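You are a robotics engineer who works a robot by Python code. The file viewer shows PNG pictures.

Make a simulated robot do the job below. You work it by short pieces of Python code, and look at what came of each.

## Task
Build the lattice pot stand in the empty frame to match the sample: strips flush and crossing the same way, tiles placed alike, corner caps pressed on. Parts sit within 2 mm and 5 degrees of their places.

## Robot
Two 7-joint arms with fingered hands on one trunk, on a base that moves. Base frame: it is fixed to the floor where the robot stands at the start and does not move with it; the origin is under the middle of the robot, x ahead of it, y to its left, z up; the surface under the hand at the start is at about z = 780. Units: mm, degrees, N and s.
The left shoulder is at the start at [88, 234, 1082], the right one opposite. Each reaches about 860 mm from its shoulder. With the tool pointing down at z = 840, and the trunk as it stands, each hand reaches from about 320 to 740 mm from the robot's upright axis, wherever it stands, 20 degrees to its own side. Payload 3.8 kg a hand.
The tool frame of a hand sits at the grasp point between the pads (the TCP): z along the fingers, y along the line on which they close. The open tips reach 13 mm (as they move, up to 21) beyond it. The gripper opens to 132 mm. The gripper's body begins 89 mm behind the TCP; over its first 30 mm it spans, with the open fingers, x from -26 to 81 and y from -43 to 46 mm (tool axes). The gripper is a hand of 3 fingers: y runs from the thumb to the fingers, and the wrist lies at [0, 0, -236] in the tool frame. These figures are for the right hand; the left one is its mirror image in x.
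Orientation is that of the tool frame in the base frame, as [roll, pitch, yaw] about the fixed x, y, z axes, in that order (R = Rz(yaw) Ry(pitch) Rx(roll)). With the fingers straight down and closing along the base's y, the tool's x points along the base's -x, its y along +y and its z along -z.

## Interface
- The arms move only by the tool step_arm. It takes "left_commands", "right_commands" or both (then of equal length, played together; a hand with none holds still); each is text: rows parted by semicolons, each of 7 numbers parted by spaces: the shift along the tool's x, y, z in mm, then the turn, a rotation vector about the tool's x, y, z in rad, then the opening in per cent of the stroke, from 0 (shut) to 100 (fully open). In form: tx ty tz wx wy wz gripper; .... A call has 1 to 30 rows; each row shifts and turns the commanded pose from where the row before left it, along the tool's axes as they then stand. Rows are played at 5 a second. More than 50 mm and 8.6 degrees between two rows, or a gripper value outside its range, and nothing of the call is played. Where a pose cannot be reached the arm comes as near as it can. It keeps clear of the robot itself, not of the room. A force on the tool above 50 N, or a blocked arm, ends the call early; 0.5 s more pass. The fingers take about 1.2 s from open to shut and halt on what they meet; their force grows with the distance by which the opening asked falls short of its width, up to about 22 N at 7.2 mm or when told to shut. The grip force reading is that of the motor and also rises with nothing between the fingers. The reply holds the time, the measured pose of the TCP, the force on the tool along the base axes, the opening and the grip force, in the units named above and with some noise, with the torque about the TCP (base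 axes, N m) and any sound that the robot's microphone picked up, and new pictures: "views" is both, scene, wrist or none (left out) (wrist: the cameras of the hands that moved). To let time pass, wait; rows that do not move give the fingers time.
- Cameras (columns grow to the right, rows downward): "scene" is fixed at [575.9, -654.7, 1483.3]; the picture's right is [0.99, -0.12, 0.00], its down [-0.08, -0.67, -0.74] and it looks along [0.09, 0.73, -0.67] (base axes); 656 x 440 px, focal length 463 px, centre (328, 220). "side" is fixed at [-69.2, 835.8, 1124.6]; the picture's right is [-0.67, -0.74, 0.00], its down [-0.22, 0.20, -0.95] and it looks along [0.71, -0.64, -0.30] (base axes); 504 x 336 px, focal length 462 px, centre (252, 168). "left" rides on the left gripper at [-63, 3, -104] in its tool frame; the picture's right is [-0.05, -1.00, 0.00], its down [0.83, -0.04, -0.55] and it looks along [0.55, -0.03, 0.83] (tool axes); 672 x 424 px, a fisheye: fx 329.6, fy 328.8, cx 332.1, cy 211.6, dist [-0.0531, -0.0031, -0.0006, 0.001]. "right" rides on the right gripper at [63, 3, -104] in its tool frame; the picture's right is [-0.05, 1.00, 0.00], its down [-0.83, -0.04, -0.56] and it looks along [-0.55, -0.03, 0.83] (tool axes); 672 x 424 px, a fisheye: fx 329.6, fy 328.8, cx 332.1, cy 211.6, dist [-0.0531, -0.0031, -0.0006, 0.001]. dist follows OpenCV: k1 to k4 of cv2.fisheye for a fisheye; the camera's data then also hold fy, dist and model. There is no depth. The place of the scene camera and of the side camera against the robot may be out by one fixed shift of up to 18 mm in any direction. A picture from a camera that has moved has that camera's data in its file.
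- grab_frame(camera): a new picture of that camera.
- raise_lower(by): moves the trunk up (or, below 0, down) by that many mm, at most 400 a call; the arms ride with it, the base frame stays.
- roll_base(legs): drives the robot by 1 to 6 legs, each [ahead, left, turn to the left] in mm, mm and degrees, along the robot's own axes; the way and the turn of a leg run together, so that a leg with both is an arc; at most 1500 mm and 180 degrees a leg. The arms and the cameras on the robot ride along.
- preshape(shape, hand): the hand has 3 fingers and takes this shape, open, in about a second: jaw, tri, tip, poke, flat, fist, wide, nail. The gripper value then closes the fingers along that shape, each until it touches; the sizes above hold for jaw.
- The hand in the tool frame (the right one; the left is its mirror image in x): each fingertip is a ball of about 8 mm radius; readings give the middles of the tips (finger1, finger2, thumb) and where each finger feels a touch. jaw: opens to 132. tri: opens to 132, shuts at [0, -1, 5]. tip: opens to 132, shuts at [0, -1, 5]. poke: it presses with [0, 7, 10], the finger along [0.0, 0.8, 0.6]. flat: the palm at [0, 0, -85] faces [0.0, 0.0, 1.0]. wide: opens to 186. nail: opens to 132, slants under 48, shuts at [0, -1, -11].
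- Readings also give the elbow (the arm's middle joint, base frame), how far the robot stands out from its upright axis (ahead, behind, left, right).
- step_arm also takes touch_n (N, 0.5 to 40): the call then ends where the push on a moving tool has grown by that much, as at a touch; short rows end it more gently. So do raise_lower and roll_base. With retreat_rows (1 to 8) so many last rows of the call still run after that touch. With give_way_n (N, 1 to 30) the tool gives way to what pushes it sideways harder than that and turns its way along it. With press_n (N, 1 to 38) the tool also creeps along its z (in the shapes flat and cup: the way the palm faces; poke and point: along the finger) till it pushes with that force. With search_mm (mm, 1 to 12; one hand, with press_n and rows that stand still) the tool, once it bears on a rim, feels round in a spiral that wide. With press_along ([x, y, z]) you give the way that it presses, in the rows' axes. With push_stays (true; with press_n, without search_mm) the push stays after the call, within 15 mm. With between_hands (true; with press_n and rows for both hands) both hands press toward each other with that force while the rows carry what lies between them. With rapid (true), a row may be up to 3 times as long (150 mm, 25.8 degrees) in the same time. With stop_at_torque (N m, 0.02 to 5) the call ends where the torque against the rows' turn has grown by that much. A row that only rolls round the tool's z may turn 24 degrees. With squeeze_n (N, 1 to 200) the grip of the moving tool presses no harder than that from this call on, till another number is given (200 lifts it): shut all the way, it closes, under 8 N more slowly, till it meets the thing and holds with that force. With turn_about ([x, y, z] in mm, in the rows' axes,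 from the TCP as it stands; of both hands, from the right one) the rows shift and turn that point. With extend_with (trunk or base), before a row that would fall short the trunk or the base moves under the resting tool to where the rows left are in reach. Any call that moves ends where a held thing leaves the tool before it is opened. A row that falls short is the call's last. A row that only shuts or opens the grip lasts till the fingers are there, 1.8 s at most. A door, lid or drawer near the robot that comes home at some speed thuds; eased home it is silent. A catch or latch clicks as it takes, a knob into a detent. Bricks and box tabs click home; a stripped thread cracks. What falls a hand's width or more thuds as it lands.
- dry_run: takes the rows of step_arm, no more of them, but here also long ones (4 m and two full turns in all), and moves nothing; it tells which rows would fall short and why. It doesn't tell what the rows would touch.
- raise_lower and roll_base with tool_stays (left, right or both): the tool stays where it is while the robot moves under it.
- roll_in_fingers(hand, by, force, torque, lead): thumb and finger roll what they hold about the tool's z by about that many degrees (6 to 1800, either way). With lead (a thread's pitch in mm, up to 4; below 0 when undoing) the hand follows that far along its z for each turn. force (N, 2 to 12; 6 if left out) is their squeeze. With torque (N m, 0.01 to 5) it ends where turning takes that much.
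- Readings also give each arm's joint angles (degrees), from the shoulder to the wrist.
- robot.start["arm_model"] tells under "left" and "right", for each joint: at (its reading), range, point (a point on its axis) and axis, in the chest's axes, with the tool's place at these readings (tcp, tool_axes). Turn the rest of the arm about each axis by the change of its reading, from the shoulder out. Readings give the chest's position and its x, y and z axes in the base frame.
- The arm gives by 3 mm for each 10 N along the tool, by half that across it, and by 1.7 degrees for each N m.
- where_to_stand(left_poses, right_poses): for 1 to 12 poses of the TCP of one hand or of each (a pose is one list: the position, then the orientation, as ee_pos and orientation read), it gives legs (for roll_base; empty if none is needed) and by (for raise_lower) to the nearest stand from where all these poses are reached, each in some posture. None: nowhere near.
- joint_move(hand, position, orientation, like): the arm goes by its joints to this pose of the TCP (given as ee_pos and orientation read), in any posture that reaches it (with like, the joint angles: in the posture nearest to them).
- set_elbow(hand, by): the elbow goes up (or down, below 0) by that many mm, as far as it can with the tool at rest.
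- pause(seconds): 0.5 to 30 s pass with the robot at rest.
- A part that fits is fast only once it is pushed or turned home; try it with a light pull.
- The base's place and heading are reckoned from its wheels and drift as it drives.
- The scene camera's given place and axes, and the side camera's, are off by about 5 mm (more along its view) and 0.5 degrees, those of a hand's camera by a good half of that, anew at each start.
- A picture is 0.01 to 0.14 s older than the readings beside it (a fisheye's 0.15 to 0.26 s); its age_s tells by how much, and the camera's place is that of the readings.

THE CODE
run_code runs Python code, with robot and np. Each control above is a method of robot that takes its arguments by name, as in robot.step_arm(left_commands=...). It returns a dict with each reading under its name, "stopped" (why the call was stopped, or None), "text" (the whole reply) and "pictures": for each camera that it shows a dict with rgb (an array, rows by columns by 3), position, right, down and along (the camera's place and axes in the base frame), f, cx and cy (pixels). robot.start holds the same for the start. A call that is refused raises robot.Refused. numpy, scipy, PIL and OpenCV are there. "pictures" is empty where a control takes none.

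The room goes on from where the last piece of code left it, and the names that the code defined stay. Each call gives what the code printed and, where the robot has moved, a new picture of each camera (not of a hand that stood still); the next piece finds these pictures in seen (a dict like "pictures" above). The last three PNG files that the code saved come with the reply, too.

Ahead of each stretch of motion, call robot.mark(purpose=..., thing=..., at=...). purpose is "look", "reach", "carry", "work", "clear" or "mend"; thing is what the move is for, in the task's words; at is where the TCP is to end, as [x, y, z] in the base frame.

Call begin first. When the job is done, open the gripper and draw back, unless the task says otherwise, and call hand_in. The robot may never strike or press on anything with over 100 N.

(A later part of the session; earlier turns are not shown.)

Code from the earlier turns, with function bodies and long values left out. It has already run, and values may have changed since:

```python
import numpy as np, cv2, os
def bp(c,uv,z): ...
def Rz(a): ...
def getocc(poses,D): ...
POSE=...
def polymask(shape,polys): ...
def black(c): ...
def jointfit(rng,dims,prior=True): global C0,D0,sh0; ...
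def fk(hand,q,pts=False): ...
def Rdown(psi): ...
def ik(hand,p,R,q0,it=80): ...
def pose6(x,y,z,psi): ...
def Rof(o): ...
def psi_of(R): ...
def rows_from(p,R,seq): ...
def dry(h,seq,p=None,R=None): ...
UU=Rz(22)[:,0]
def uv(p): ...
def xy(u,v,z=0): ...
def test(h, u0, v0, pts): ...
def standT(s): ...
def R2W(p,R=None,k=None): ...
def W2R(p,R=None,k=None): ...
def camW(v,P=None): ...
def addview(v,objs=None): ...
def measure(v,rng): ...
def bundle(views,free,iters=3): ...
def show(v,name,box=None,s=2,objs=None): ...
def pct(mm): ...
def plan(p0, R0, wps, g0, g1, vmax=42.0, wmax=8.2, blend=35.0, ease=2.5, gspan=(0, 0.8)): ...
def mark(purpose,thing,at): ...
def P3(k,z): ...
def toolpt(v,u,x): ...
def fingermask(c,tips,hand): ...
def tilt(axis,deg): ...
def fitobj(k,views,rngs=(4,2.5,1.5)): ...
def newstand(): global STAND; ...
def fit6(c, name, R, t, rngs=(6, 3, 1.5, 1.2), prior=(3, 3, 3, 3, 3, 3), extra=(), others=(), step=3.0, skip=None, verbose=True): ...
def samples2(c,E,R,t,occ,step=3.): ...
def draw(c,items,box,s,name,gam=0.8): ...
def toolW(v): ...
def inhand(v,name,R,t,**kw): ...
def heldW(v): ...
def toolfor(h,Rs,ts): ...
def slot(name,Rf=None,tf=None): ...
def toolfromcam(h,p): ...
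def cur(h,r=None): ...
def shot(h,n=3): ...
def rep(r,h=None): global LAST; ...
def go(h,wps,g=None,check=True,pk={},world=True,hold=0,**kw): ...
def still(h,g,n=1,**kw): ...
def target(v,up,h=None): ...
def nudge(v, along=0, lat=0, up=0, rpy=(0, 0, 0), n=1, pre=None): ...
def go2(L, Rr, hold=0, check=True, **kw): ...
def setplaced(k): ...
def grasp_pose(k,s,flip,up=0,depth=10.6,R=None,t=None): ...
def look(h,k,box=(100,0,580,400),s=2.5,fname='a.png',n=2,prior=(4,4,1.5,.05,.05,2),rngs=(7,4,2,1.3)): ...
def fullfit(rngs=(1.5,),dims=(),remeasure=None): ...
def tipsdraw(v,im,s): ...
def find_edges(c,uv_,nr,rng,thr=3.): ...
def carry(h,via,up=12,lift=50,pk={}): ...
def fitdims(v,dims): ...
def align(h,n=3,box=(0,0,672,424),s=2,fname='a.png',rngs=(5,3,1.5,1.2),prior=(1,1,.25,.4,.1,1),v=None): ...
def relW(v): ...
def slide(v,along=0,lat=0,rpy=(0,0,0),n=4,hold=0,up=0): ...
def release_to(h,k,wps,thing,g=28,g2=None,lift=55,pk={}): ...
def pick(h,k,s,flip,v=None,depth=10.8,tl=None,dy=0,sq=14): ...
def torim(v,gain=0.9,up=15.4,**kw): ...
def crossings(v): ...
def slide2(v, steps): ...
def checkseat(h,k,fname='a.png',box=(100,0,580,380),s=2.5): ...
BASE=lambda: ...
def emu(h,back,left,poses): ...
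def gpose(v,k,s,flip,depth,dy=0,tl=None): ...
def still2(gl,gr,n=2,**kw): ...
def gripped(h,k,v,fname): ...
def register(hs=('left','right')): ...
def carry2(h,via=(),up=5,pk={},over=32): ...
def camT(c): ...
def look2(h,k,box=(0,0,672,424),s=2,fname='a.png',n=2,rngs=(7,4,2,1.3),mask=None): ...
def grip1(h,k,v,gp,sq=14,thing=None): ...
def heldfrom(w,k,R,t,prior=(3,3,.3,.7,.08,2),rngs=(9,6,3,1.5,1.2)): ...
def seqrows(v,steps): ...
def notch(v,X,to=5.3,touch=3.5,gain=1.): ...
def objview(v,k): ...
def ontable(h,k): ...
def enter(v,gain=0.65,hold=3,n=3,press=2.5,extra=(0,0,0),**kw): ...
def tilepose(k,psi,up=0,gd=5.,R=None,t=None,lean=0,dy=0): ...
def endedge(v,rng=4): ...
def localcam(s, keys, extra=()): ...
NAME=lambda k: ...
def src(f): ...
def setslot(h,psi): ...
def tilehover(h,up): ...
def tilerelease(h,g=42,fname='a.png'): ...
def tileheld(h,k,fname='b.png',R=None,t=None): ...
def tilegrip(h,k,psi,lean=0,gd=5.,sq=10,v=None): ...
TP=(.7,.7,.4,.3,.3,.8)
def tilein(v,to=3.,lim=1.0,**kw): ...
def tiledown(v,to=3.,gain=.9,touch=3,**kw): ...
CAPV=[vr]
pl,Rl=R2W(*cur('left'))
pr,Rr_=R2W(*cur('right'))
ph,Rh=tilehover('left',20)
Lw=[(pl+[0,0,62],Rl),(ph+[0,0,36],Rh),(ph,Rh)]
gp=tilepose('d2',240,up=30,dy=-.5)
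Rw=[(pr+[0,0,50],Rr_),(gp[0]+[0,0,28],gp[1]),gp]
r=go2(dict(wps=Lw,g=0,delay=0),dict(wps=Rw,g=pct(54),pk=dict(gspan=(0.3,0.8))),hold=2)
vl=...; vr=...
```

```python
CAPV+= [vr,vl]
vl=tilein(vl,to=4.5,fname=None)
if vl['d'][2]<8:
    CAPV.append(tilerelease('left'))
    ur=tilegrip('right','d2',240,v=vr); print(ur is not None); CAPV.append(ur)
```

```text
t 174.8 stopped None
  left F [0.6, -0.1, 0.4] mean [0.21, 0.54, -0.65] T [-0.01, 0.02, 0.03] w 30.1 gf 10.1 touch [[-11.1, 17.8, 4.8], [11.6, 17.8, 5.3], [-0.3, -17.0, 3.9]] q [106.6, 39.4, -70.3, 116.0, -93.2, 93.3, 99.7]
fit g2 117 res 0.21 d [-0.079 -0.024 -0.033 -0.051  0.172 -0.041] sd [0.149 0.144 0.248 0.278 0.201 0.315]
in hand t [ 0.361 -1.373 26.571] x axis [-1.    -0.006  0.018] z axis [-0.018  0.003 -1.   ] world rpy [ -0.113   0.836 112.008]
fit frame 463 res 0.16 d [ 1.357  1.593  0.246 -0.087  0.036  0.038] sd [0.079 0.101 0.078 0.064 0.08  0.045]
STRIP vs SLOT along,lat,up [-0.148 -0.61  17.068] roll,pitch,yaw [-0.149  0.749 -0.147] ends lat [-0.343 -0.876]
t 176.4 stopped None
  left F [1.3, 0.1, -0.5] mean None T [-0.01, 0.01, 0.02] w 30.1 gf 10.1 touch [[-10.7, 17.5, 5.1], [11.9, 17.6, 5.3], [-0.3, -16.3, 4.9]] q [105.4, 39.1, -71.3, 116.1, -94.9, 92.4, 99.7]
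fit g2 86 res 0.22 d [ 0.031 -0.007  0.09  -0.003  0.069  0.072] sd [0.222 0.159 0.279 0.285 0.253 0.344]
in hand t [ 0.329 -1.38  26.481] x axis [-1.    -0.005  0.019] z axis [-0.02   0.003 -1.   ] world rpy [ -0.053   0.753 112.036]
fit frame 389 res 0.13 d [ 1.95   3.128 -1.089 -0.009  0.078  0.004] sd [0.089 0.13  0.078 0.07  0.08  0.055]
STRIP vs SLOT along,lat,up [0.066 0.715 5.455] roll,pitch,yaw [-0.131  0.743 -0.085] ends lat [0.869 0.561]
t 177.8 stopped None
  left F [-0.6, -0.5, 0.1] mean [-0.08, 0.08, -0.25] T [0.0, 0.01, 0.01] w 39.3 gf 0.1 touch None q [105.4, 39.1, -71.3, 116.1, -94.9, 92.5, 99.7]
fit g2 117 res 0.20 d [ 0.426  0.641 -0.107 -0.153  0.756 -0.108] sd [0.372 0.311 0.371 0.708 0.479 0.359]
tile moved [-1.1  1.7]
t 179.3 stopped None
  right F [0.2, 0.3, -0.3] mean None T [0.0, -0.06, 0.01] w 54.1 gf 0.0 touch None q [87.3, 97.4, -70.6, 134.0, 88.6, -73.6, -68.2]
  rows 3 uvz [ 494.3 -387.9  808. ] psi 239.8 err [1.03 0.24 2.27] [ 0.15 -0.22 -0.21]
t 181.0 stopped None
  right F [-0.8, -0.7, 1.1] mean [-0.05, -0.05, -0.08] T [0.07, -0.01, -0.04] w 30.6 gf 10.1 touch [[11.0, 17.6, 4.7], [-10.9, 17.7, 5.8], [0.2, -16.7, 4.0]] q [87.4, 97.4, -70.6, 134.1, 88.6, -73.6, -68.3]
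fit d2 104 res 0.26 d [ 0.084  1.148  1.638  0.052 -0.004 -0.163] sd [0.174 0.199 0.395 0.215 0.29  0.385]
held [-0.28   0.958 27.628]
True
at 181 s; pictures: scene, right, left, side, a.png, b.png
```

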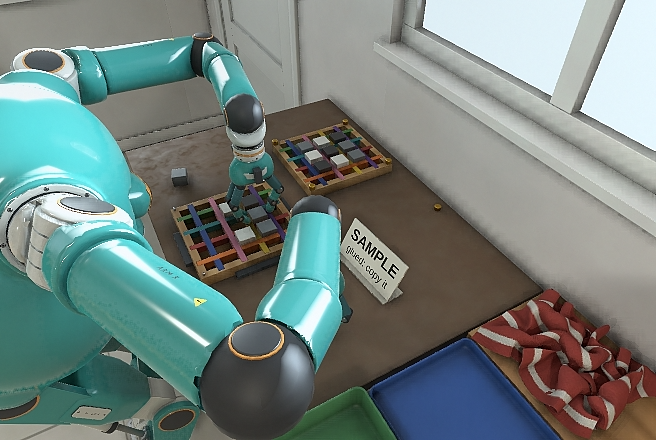

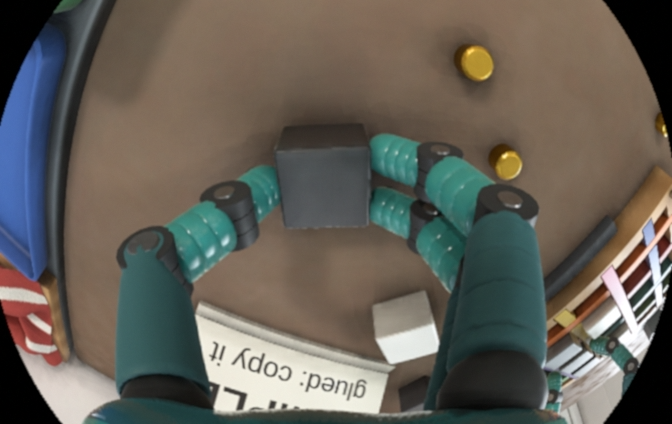

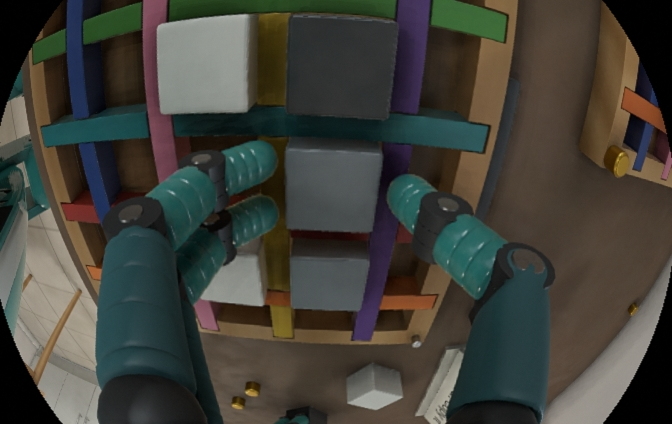

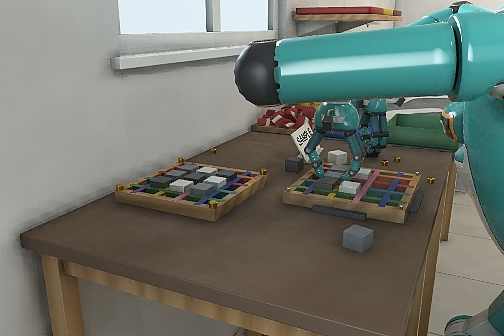

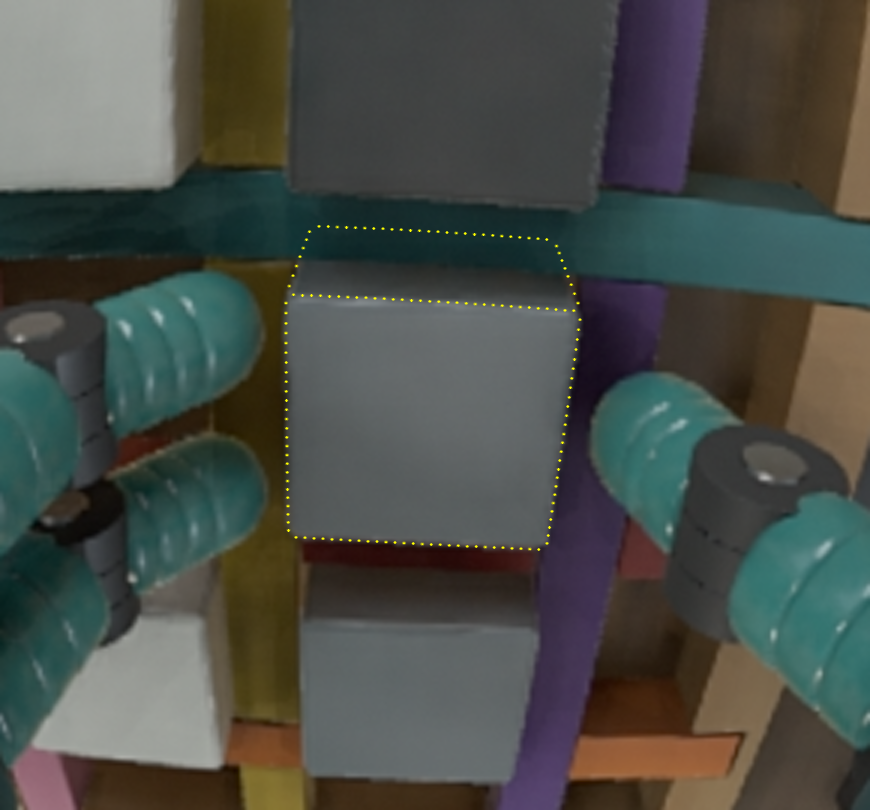

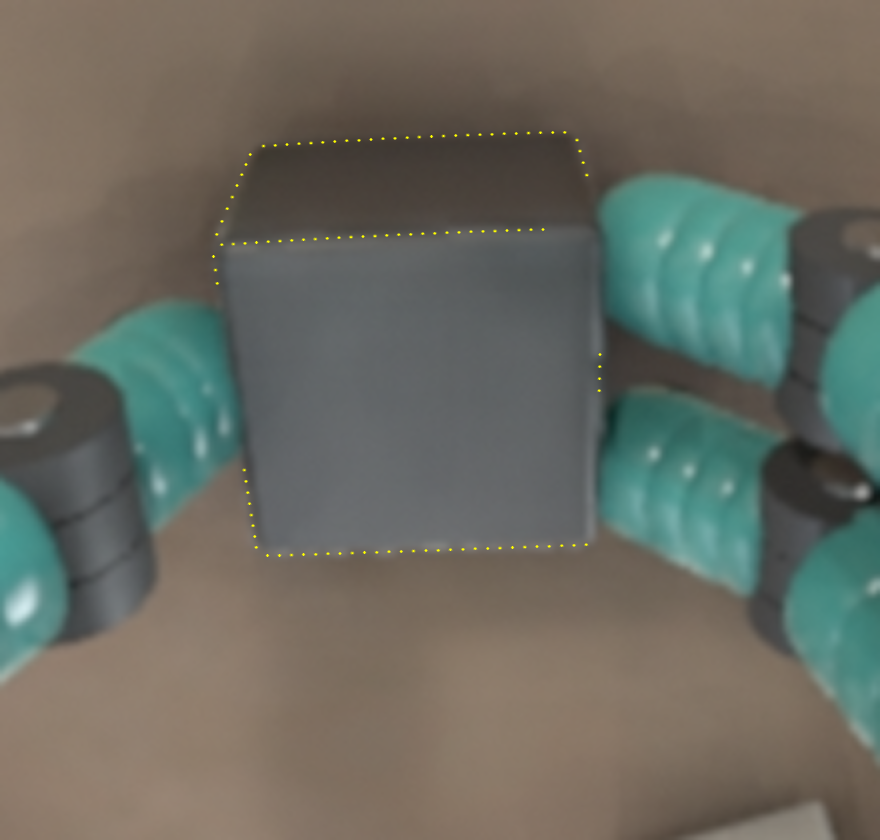

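```python
print(uv(R2W(BASE()[0])) if False else BASE())
T=lambda u,v,z,psi:(xy(u,v,z),Rdown(psi))
for back in(100,120):
    print('back',back)
    print(' L g1',emu('left',back,0,[T(450,100,870,240),T(394,149,840,186.5),T(394,149,807,186.5)]))
    print(' L g1 276',emu('left',back,0,[T(450,100,870,280),T(394,149,840,276.5),T(394,149,807,276.5)]))
    print(' L NL',emu('left',back,0,[T(408,-37,870,202),T(408,-37,819,202)]))
    for nm,ps in [('cap1',[T(323,-230,830,202),T(323,-230,790,202)]),('cap1 292',[T(323,-230,830,292),T(323,-230,790,292)]),('cap3',[T(417,-368,790,202)]),('w2',[T(552,-287,807,259)]),('d1',[T(629,-185,807,199)]),('pinNR',[T(350,-192,815,202)])]:
        print(' R',nm,emu('right',back,0,ps))
```

```text
(array([145.9, -40.3,   0. ]), 22.3)
back 100
 L g1 every row is in reach
 L g1 276 every row is in reach
 L NL every row is in reach
 R cap1 right hand would fall short: row 1, 2 (row 1: joint 4, 6 at its end (1 is at the shoulder); short by 56.0 mm and 13.0 degrees; the last pose is in reach with the trunk moved by -50.0 mm; with extend_with the robot looks for a place from which the rows are in r
 R cap1 292 right hand would fall short: row 1, 2 (row 1: joint 4, 6 at its end (1 is at the shoulder); short by 55.0 mm and 16.0 degrees; the last pose is in reach with the trunk moved by -50.0 mm; with extend_with the robot looks for a place from which the rows are in r
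 R cap3 every row is in reach
 R w2 every row is in reach
 R d1 every row is in reach
 R pinNR every row is in reach
back 120
 L g1 every row is in reach
 L g1 276 every row is in reach
 L NL every row is in reach
 R cap1 every row is in reach
 R cap1 292 every row is in reach
 R cap3 every row is in reach
 R w2 every row is in reach
 R d1 every row is in reach
 R pinNR every row is in reach
at 181 s; pictures: scene, side
```

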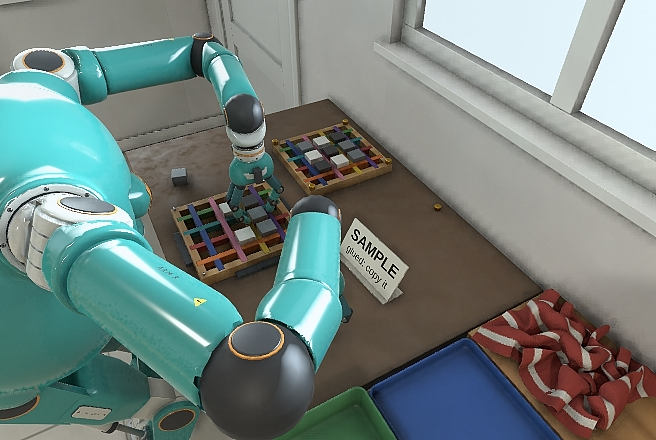

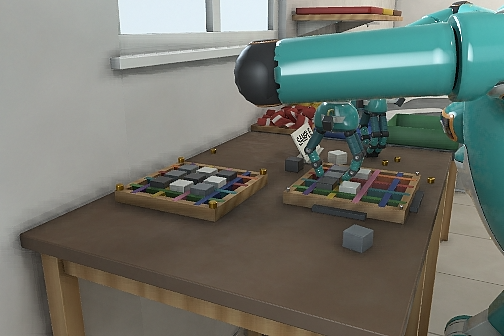

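```python
B=130
print(' R d1',emu('right',B,0,[T(629,-185,860,199),T(629,-185,807,199)]))
print(' R pinFR',emu('right',B,0,[T(563,-192,850,202),T(563,-192,810,202)]))
print(setslot('right',202))
pl,Rl=R2W(*cur('left')); pr,Rr_=R2W(*cur('right'))
ph,Rh=tilehover('right',56); gp=tilepose('g1',276.5,up=60,dy=1.2)
Rw=[(pr+[0,0,62],Rr_),(ph+UU*B,Rh)]
Lw=[(pl+[0,0,48],Rl),(gp[0]+UU*B,gp[1])]
mark('carry','dark tile',tilehover('right',4)[0])
r=go2(dict(wps=Lw,g=pct(54),pk=dict(gspan=(0.3,0.8))),dict(wps=Rw,g=0),hold=0)
if r is not None:
    r=robot.roll_base(legs=[[-B,0,0]]); rep(r); print(BASE(),uv(BASE()[0]))
    newstand(); vs=register()
    show(vs[0],'a.png'); show(vs[1],'b.png')
```

```text
R d1 every row is in reach
 R pinFR every row is in reach
(-1, -1, 270)
t 183.3 stopped None
  left F [0.2, -0.7, 0.8] mean None T [-0.01, 0.02, -0.03] w 52.0 gf 0.0 touch None q [93.3, 83.4, -58.9, 130.0, -84.5, 89.4, 54.5]
  right F [-0.9, 0.2, -1.0] mean None T [0.03, -0.01, 0.0] w 30.6 gf 9.8 touch [[11.7, 17.6, 5.1], [-11.3, 18.0, 5.2], [-0.6, -16.8, 4.8]] q [110.3, 50.1, -70.0, 116.6, 93.1, -91.8, 0.8]
  rows {'left': 8, 'right': 9}
t 185.0 stopped None
  left F [-0.1, 0.2, 0.6] mean None T [0.0, -0.02, 0.02] w 51.8 gf 0.1 touch None q [93.3, 83.4, -58.9, 130.0, -84.5, 89.4, 54.6]
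  right F [-0.2, -0.6, -1.2] mean None T [-0.02, -0.02, 0.0] w 30.6 gf 10.0 touch [[12.1, 17.9, 5.1], [-11.4, 17.8, 5.5], [-0.1, -17.0, 2.9]] q [110.2, 50.3, -69.9, 116.8, 93.0, -91.7, 0.7]
(array([ 21.5, -85.2,   0. ]), 22.0) [-11.982 -87.05 ]
stand [ 1.231  0.379 -0.129] [0.18, 0.23] [array([-0.447, -0.26 ,  1.271,  0.065,  0.034, -0.068]), array([ 0.406,  0.345,  0.429, -0.013, -0.079,  0.059])]
at 185 s; pictures: scene, right, left, side, a.png, b.png
```

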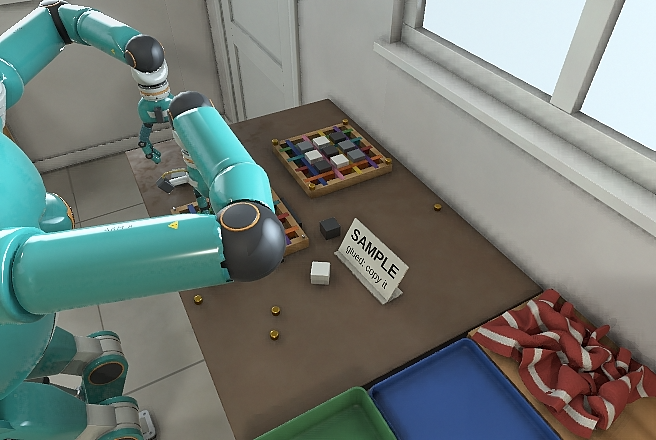

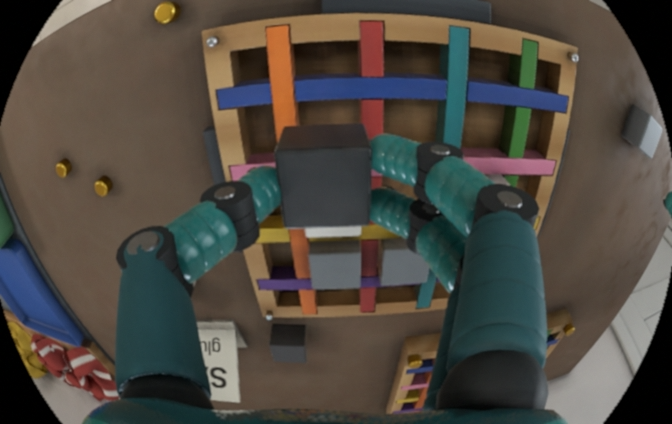

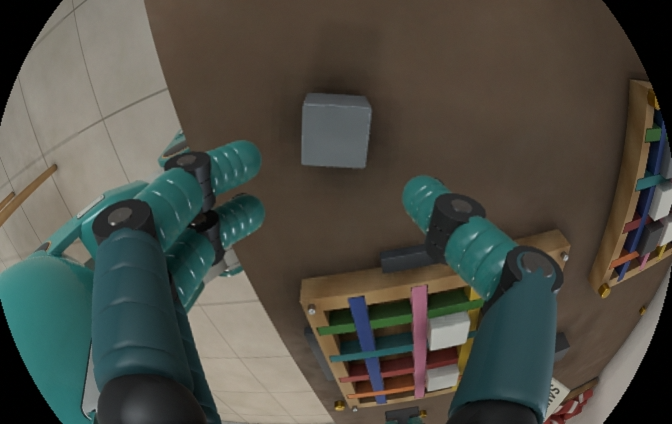

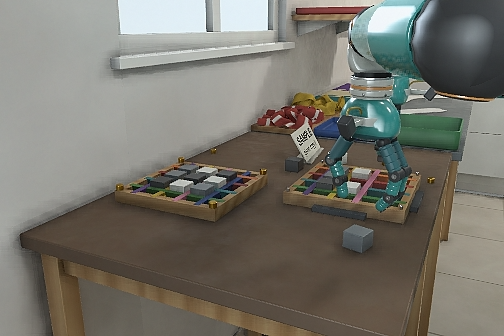

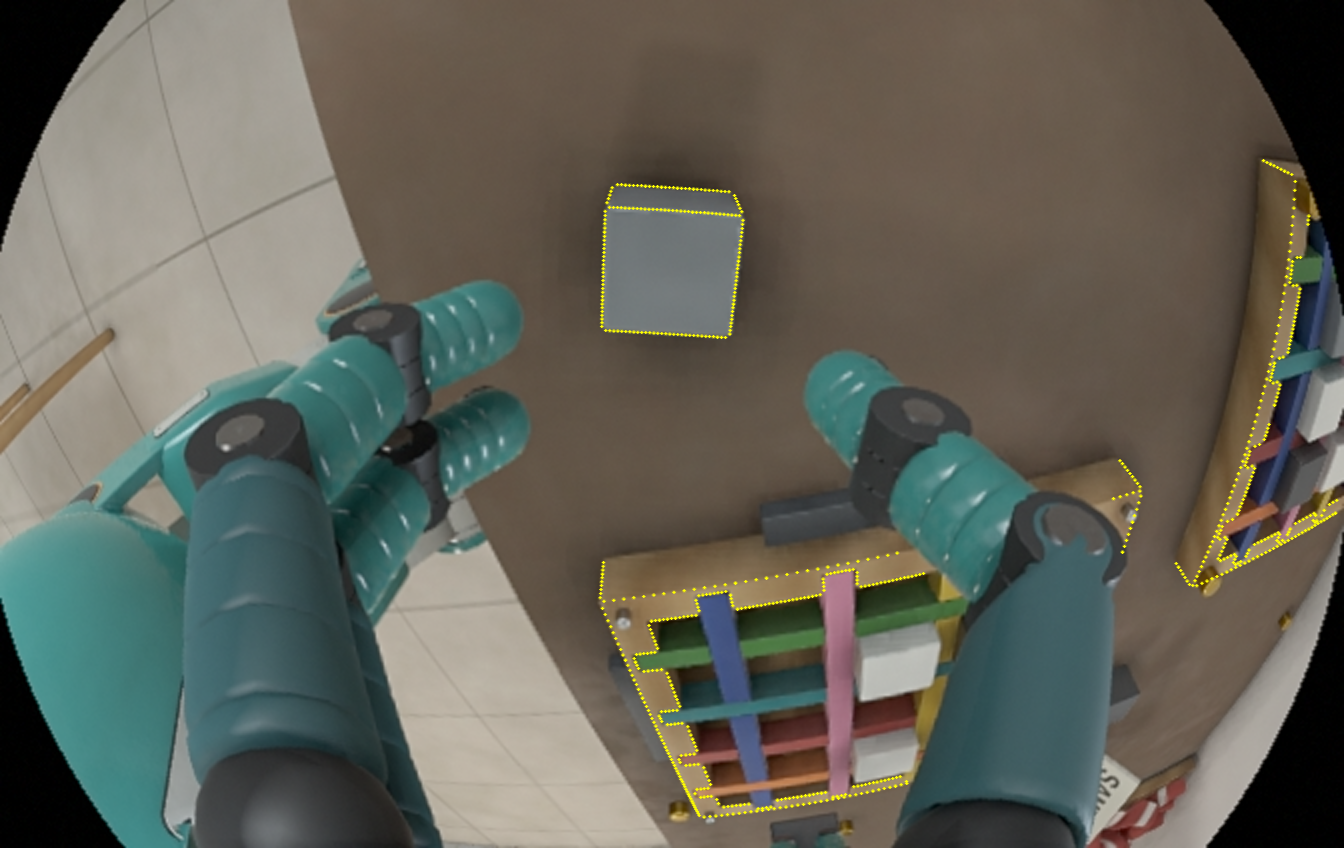

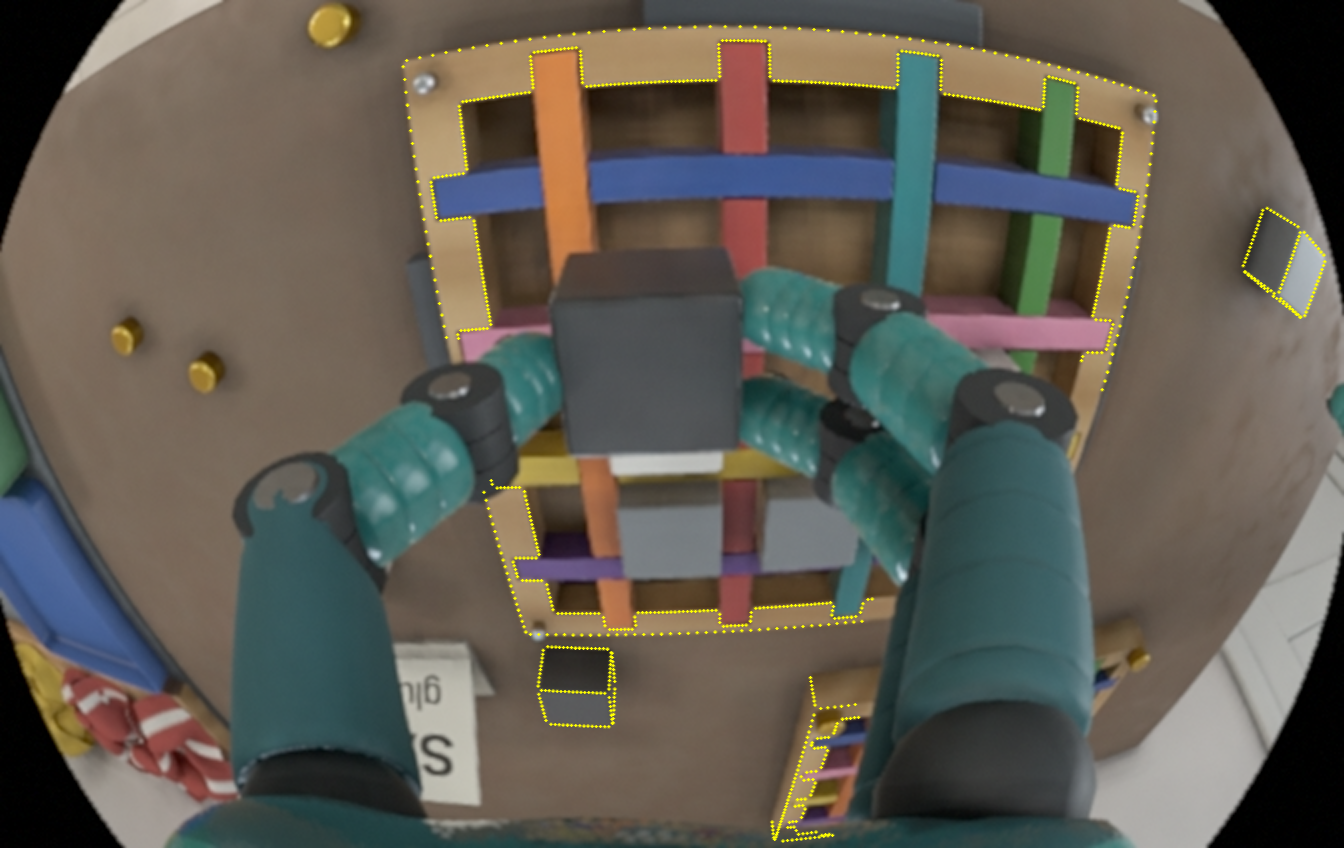

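```python
CAPV+=vs
vr=align('right',prior=TP,fname=None); vl=look2('left','g1',fname=None)
ph,Rh=target(vr,19); gp=tilepose('g1',276.5,up=22,dy=1.2,R=vl['obj'][0],t=vl['obj'][1])
r=go2(dict(wps=[gp],g=pct(54),pk=dict(vmax=20)),dict(wps=[(ph,Rh)],g=0,pk=dict(vmax=20)),hold=2)
vr=align('right',prior=TP,fname=None); CAPV.append(vr)
vr=tilein(vr,to=4.5,fname=None)
if vr['d'][2]<8:
    CAPV.append(tilerelease('right'))
    ul=tilegrip('left','g1',276.5); print(ul is not None)
```

```text
fit d2 99 res 0.41 d [-0.221  0.216 -0.202 -0.139 -0.069  0.034] sd [0.185 0.168 0.319 0.217 0.284 0.368]
in hand t [-0.495  1.179 27.831] x axis [ 0.002 -1.     0.001] z axis [-0.007 -0.001 -1.   ] world rpy [  0.092   0.23  -67.664]
fit frame 621 res 0.20 d [-0.706 -0.082  0.141 -0.004  0.044  0.117] sd [0.057 0.07  0.097 0.083 0.062 0.036]
STRIP vs SLOT along,lat,up [ 1.715 -0.048 54.297] roll,pitch,yaw [0.136 0.234 0.102] ends lat [-0.234  0.138]
fit g1 106 res 0.22 d [ 0.117  0.06   0.014 -0.006 -0.001  0.226] sd [0.108 0.141 0.275 0.05  0.05  0.44 ]
jit [-0.436 -0.251  1.273  0.065  0.032 -0.067] [0.19]
t 186.2 stopped None
  left F [0.5, 0.0, 0.3] mean [-0.19, 0.03, -0.12] T [0.01, -0.01, -0.01] w 51.8 gf 0.0 touch None q [89.0, 82.0, -61.0, 129.5, -90.1, 86.1, 54.2]
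  right F [-0.2, -0.3, -0.6] mean [0.42, 0.25, -0.85] T [-0.02, 0.04, 0.0] w 30.7 gf 9.8 touch [[12.1, 18.6, 4.9], [-11.7, 18.1, 5.2], [0.0, -17.2, 4.5]] q [106.8, 48.9, -72.2, 116.7, 88.3, -89.4, 0.9]
  rows {'left': 4, 'right': 4}
fit d2 102 res 0.41 d [ 0.035 -0.199  0.277 -0.252  0.    -0.133] sd [0.157 0.167 0.305 0.222 0.28  0.368]
in hand t [-0.298  1.144 27.552] x axis [ 0.005 -1.     0.001] z axis [-0.011 -0.001 -1.   ] world rpy [ -0.077   0.29  -67.729]
fit frame 667 res 0.20 d [0.566 0.248 0.706 0.051 0.003 0.186] sd [0.047 0.063 0.076 0.065 0.052 0.03 ]
STRIP vs SLOT along,lat,up [-0.205 -1.167 19.681] roll,pitch,yaw [-0.073  0.239 -0.031] ends lat [-1.112 -1.223]
t 187.2 stopped None
  right F [0.5, -0.2, -0.5] mean [-0.45, -0.05, -0.73] T [0.01, -0.04, 0.04] w 30.7 gf 10.3 touch [[12.6, 17.3, 5.2], [-10.7, 18.6, 4.8], [0.1, -16.8, 3.8]] q [106.5, 48.9, -72.4, 116.5, 88.0, -89.2, 0.7]
fit d2 99 res 0.25 d [ 0.221  0.009  0.056 -0.131  0.04  -0.124] sd [0.165 0.164 0.279 0.216 0.283 0.363]
in hand t [-0.307  0.923 27.497] x axis [ 0.007 -1.     0.001] z axis [-0.013 -0.002 -1.   ] world rpy [ -0.353   0.261 -67.942]
fit frame 600 res 0.19 d [ 2.131 -0.158 -0.38   0.017  0.11   0.111] sd [0.049 0.066 0.077 0.066 0.052 0.032]
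STRIP vs SLOT along,lat,up [ 0.449 -0.761 17.144] roll,pitch,yaw [-0.243  0.244 -0.169] ends lat [-0.455 -1.068]
t 188.8 stopped None
  right F [-0.2, -0.2, -0.7] mean None T [-0.02, 0.0, -0.03] w 30.7 gf 10.0 touch [[12.2, 18.1, 4.6], [-10.8, 18.7, 4.6], [0.3, -16.5, 4.0]] q [105.3, 48.5, -73.3, 116.2, 86.3, -88.3, 0.5]
fit d2 78 res 0.26 d [0.197 0.084 0.096 0.037 0.018 0.185] sd [0.166 0.232 0.303 0.253 0.285 0.367]
in hand t [-0.391  0.726 27.402] x axis [ 0.004 -1.     0.002] z axis [-0.013 -0.002 -1.   ] world rpy [ -0.268   0.247 -67.671]
fit frame 610 res 0.18 d [ 1.317  0.155 -0.996  0.003  0.058  0.175] sd [0.045 0.064 0.07  0.059 0.048 0.03 ]
STRIP vs SLOT along,lat,up [ 0.684 -0.013  5.04 ] roll,pitch,yaw [-0.21   0.244  0.038] ends lat [-0.081  0.055]
t 190.2 stopped None
  right F [-0.4, -0.7, -0.3] mean [0.12, 0.26, -0.34] T [-0.02, -0.03, 0.03] w 39.8 gf 0.0 touch None q [105.3, 48.5, -73.2, 116.2, 86.3, -88.4, 0.5]
fit d2 110 res 0.24 d [ 0.563 -0.031 -0.461 -0.002  0.19   0.149] sd [0.325 0.42  0.444 0.52  0.735 0.379]
fit g1 132 res 0.40 d [ 0.106  0.528  0.019 -0.01  -0.    -0.348] sd [0.09  0.145 0.247 0.05  0.05  0.383]
jit [-2.144  1.815  1.414  0.01   0.029  0.014] [0.19]
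tile moved [1.7 3.1]
t 191.6 stopped None
  left F [0.5, -0.3, 1.0] mean None T [-0.02, -0.02, 0.01] w 51.8 gf 0.1 touch None q [86.5, 80.9, -62.3, 129.0, -93.5, 84.4, 53.3]
  rows 3 uvz [393.2 148.9 808.2] psi 276.0 err [-0.99 -2.52  1.07] [ 0.11  0.16 -0.18]
t 193.1 stopped None
  left F [0.4, -0.1, -0.5] mean [-0.11, -0.2, -0.04] T [-0.01, 0.0, -0.02] w 29.8 gf 10.0 touch [[-12.6, 19.6, 4.9], [10.9, 17.7, 5.0], [-0.2, -16.0, 4.1]] q [86.5, 80.9, -62.4, 129.0, -93.5, 84.4, 53.3]
fit g1 118 res 0.36 d [-1.008 -2.657  0.043 -0.406 -0.054  0.704] sd [0.159 0.185 0.318 0.22  0.286 0.359]
held [ 0.428 -1.046 27.488]
True
at 193 s; pictures: scene, right, left, side, a.png, b.png
```

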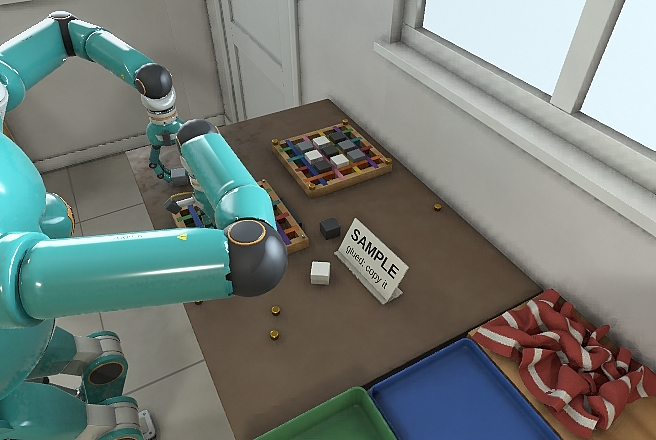

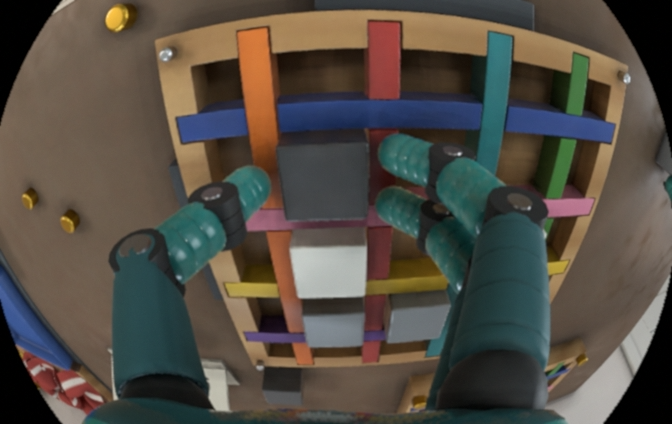

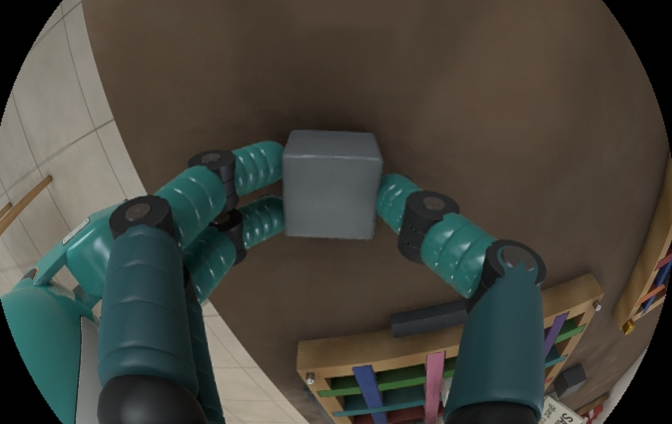

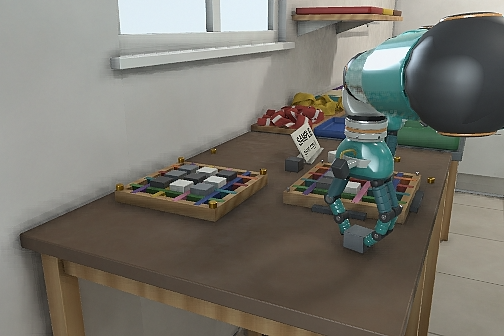

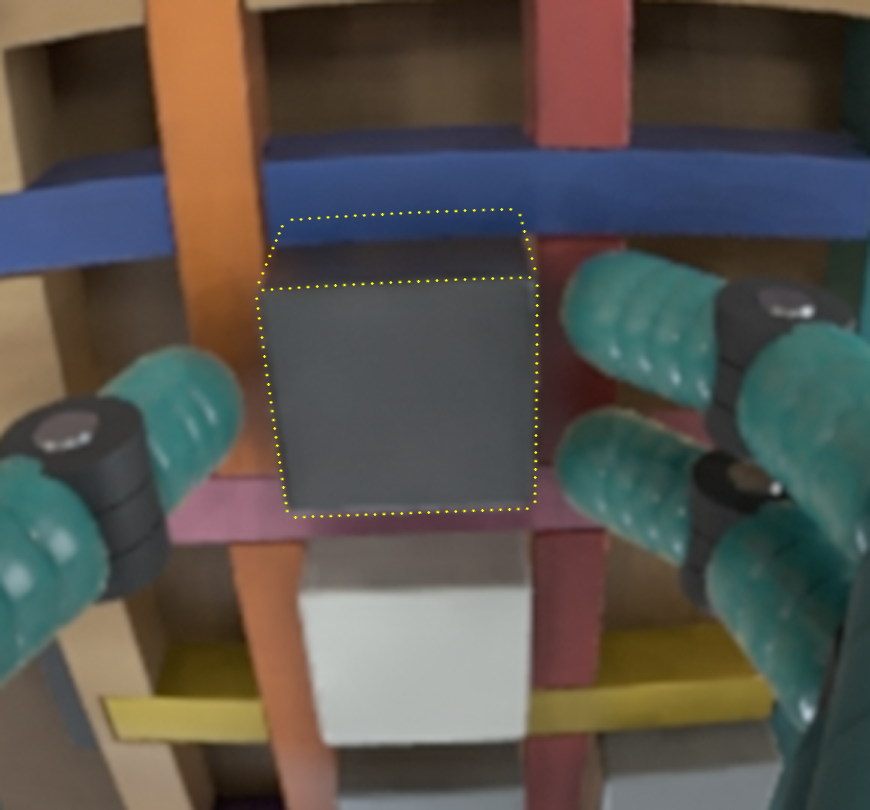

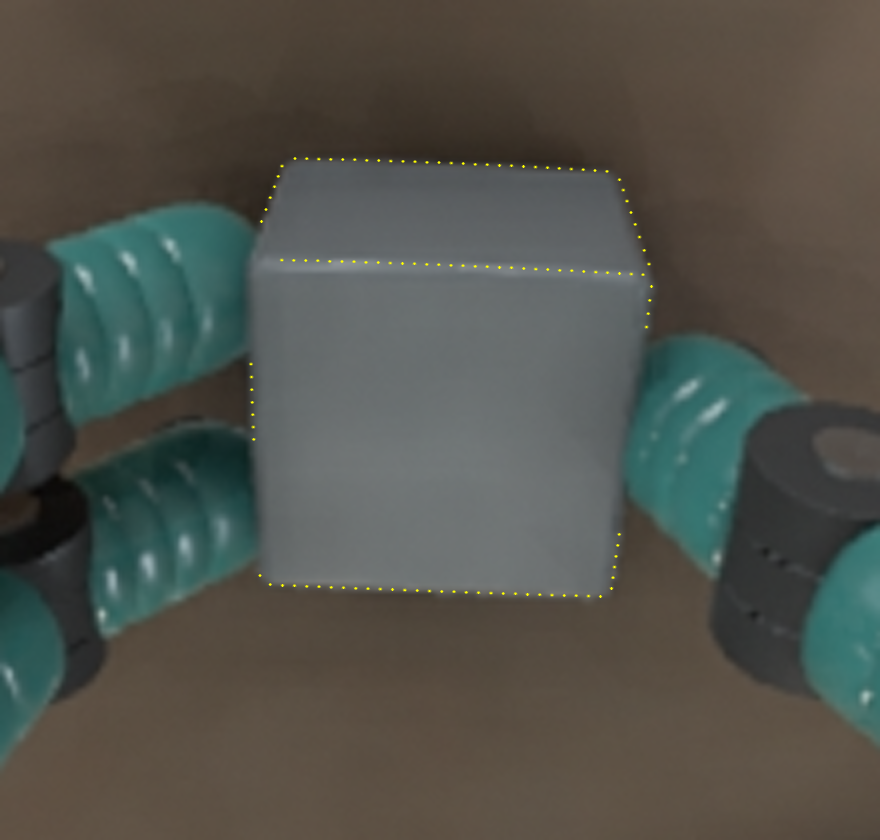

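```python
print(setslot('left',202))
pl,Rl=R2W(*cur('left')); pr,Rr_=R2W(*cur('right'))
ph,Rh=tilehover('left',20)
Lw=[(pl+[0,0,62],Rl),(ph+[0,0,34],Rh),(ph,Rh)]
gp=tilepose('w2',259,up=28,dy=-.5)
Rw=[(pr+[0,0,48],Rr_),(gp[0]+[0,0,28],gp[1]),gp]
mark('carry','grey tile',tilehover('left',4)[0])
r=go2(dict(wps=Lw,g=0,delay=1),dict(wps=Rw,g=pct(52),pk=dict(gspan=(0.3,0.8))),hold=2)
if r is not None:
    vl=align('left',prior=TP,fname='a.png')
    vr=look2('right','w2',fname='b.png')
    print(vr['obj'][1][:2]-POSE['w2'][:2],psi_of(vr['obj'][0]))
```

```text
(-1, 1, 270)
t 196.4 stopped None
  left F [0.4, -0.7, -0.2] mean [0.14, -0.18, -1.18] T [-0.02, -0.05, -0.01] w 29.8 gf 9.9 touch [[-12.1, 19.1, 5.0], [11.3, 17.8, 4.9], [0.2, -16.3, 4.0]] q [102.3, 47.5, -67.0, 116.1, -94.2, 93.8, -0.3]
  right F [-0.2, 0.1, -0.6] mean [-0.04, 0.03, 0.13] T [-0.01, -0.01, 0.04] w 50.6 gf 0.0 touch None q [101.9, 61.8, -69.9, 90.9, 90.0, -88.6, -94.8]
  rows {'left': 14, 'right': 10}
fit g1 116 res 0.25 d [-0.038 -0.19   0.118 -0.04  -0.05  -0.088] sd [0.142 0.147 0.245 0.219 0.273 0.334]
in hand t [ 0.617 -1.009 27.368] x axis [-0.011 -1.    -0.004] z axis [-0.01   0.004 -1.   ] world rpy [  0.03   -0.426 -67.968]
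fit frame 384 res 0.13 d [ 0.509 -1.176  0.234 -0.074  0.014  0.147] sd [0.11  0.086 0.112 0.082 0.078 0.058]
STRIP vs SLOT along,lat,up [-1.302  0.704 20.564] roll,pitch,yaw [ 0.044 -0.352 -0.231] ends lat [1.123 0.285]
fit w2 127 res 0.36 d [-0.153  0.023  0.092  0.008 -0.     0.046] sd [0.1   0.132 0.254 0.05  0.05  0.38 ]
jit [ 1.159 -0.464  0.805  0.082 -0.026  0.068] [0.31]
[ 0.992 -0.048] 349.10179257216055
at 196 s; pictures: scene, right, left, side, a.png, b.png
```

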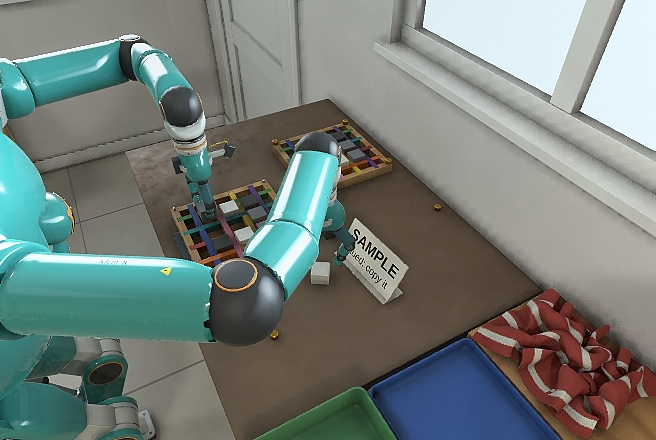

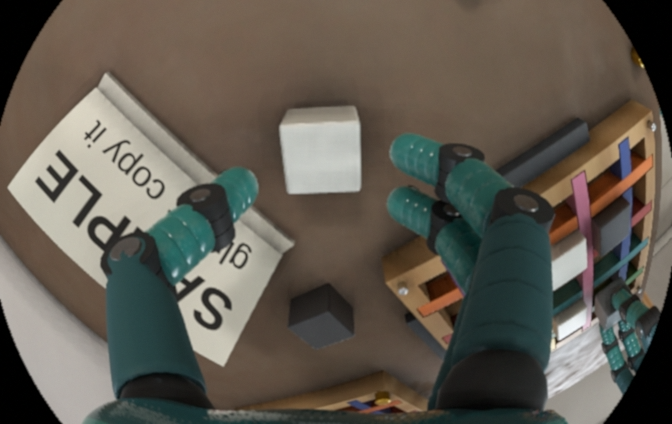

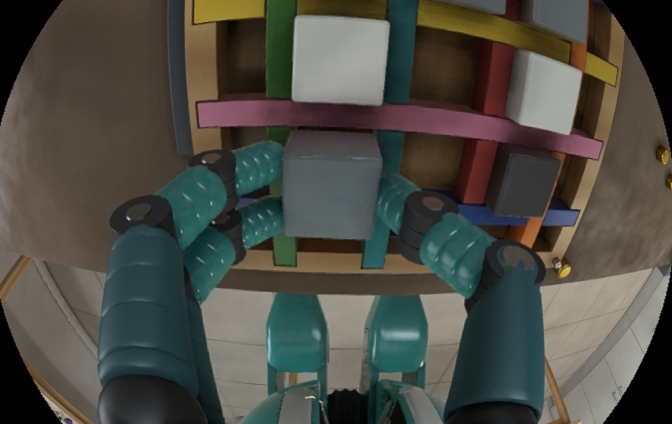

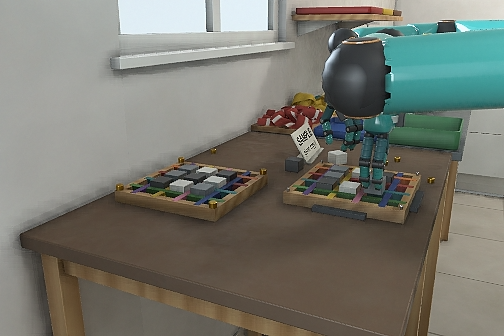

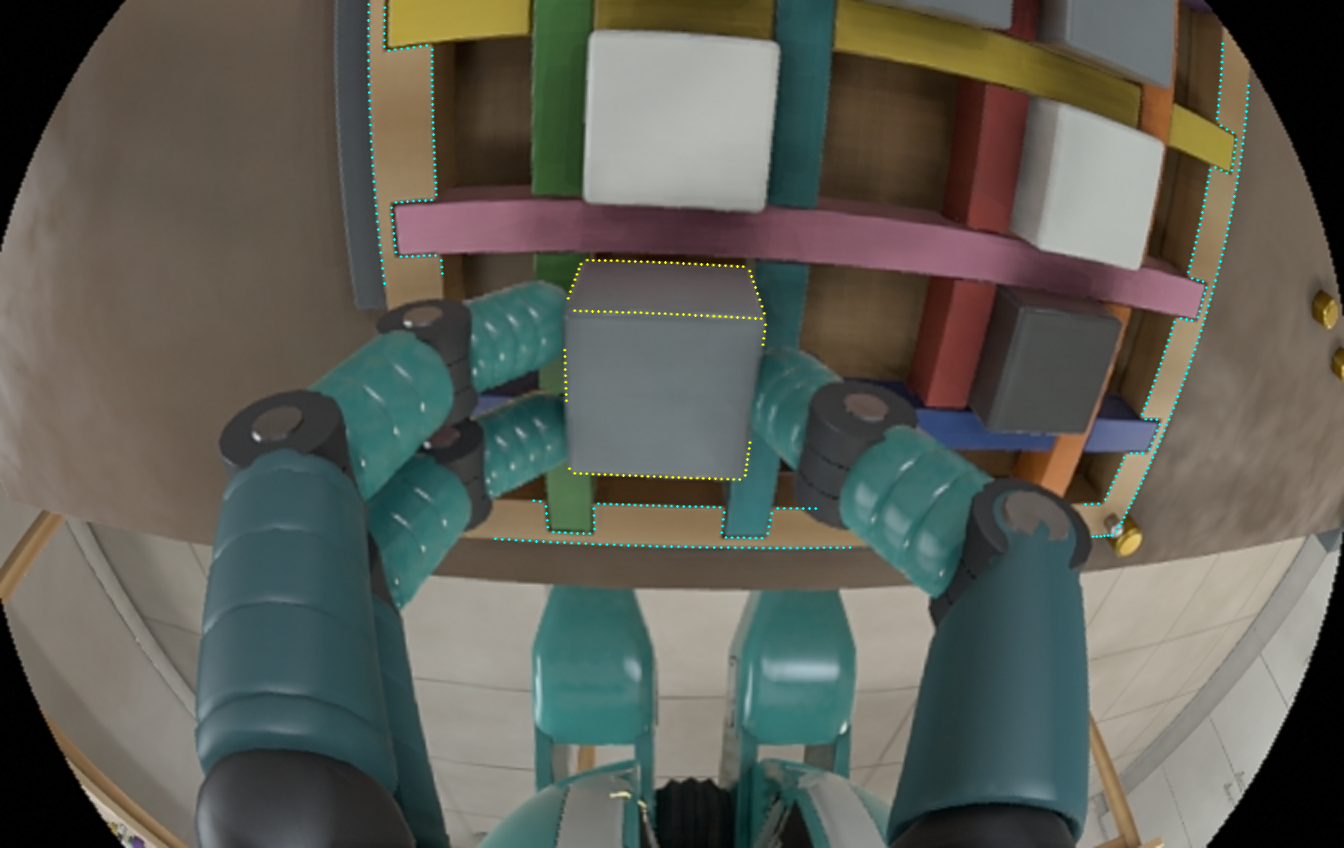

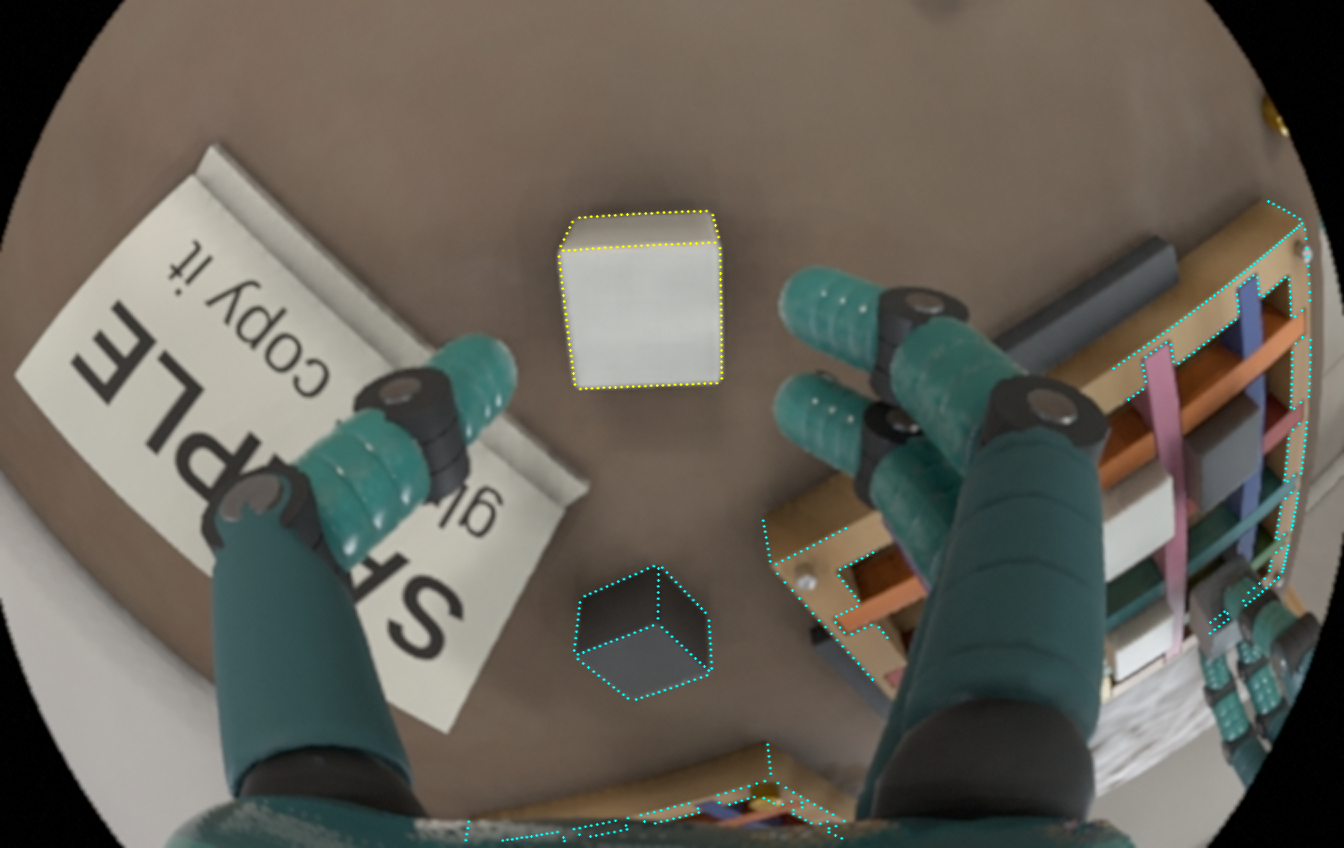

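```python
c=camW(vr)
print([uv(bp(c,p,z)).round(1) for p,z in[((107,73),782),((294,243),782),((97,88),792),((283,253),792),((8,187),854),((223,365),854)]])
gp=tilepose('w2',259,R=vr['obj'][0],t=vr['obj'][1])
for q in([0,-35,4],[0,-50,-12],[0,-65,-40],[0,-60,-80]): X=gp[0]+gp[1]@np.array(q); print(q,uv(X).round(0),X[2].round(0))
vl=tilein(vl,to=4.5,fname=None)
if vl['d'][2]<8: CAPV.append(tilerelease('left'))
```

```text
[array([ 625.4, -401.5]), array([ 608.9, -242.8]), array([ 630.4, -397.1]), array([ 613.5, -246.3]), array([ 675.5, -396.6]), array([ 659.1, -237.9])]
[0, -35, 4] [ 583. -307.] 804.0
[0, -50, -12] [ 595. -315.] 820.0
[0, -65, -40] [ 608. -323.] 848.0
[0, -60, -80] [ 604. -320.] 888.0
t 197.4 stopped None
  left F [0.4, -0.5, -1.0] mean [-0.46, 0.48, -0.79] T [0.03, 0.01, 0.03] w 29.8 gf 10.3 touch [[-12.1, 19.4, 4.6], [11.0, 18.4, 5.7], [0.3, -15.8, 3.9]] q [101.9, 47.3, -67.3, 116.1, -94.8, 93.6, -0.1]
fit g1 114 res 0.23 d [ 0.003 -0.024  0.008 -0.085 -0.038  0.066] sd [0.143 0.145 0.244 0.222 0.275 0.341]
in hand t [ 0.641 -1.012 27.36 ] x axis [-0.012 -1.    -0.004] z axis [-0.012  0.004 -1.   ] world rpy [  0.026  -0.455 -67.835]
fit frame 394 res 0.13 d [ 0.925 -1.31   1.136 -0.071 -0.027  0.098] sd [0.107 0.087 0.109 0.08  0.076 0.057]
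STRIP vs SLOT along,lat,up [-0.201  0.069 16.012] roll,pitch,yaw [-0.001 -0.384 -0.049] ends lat [ 0.158 -0.02 ]
t 199.0 stopped None
  left F [-0.5, -0.1, -0.3] mean None T [-0.01, 0.02, 0.03] w 29.8 gf 10.0 touch [[-12.5, 17.8, 4.8], [11.6, 17.9, 4.9], [-0.2, -18.0, 4.0]] q [100.8, 47.1, -68.1, 116.0, -96.2, 92.8, -0.3]
fit g1 89 res 0.43 d [ 0.201  0.339  0.303 -0.13   0.017  0.088] sd [0.154 0.218 0.279 0.254 0.284 0.382]
in hand t [ 0.296 -1.207 27.06 ] x axis [-0.013 -1.    -0.004] z axis [-0.014  0.004 -1.   ] world rpy [ -0.216  -0.458 -67.716]
fit frame 352 res 0.12 d [ 0.808 -1.954 -1.084 -0.084  0.049  0.149] sd [0.116 0.095 0.111 0.076 0.08  0.064]
STRIP vs SLOT along,lat,up [-0.619  0.289  6.706] roll,pitch,yaw [-0.167 -0.374  0.019] ends lat [0.255 0.323]
t 200.4 stopped None
  left F [1.3, -0.2, 0.6] mean [0.01, 0.09, -0.36] T [-0.03, 0.01, 0.01] w 42.0 gf 0.0 touch None q [100.9, 47.1, -68.0, 116.0, -96.2, 92.8, -0.3]
fit g1 114 res 0.26 d [-0.317  0.936 -0.298 -0.324 -0.101 -0.071] sd [0.319 0.377 0.392 0.503 0.717 0.375]
at 200 s; pictures: scene, left, side, a.png
```

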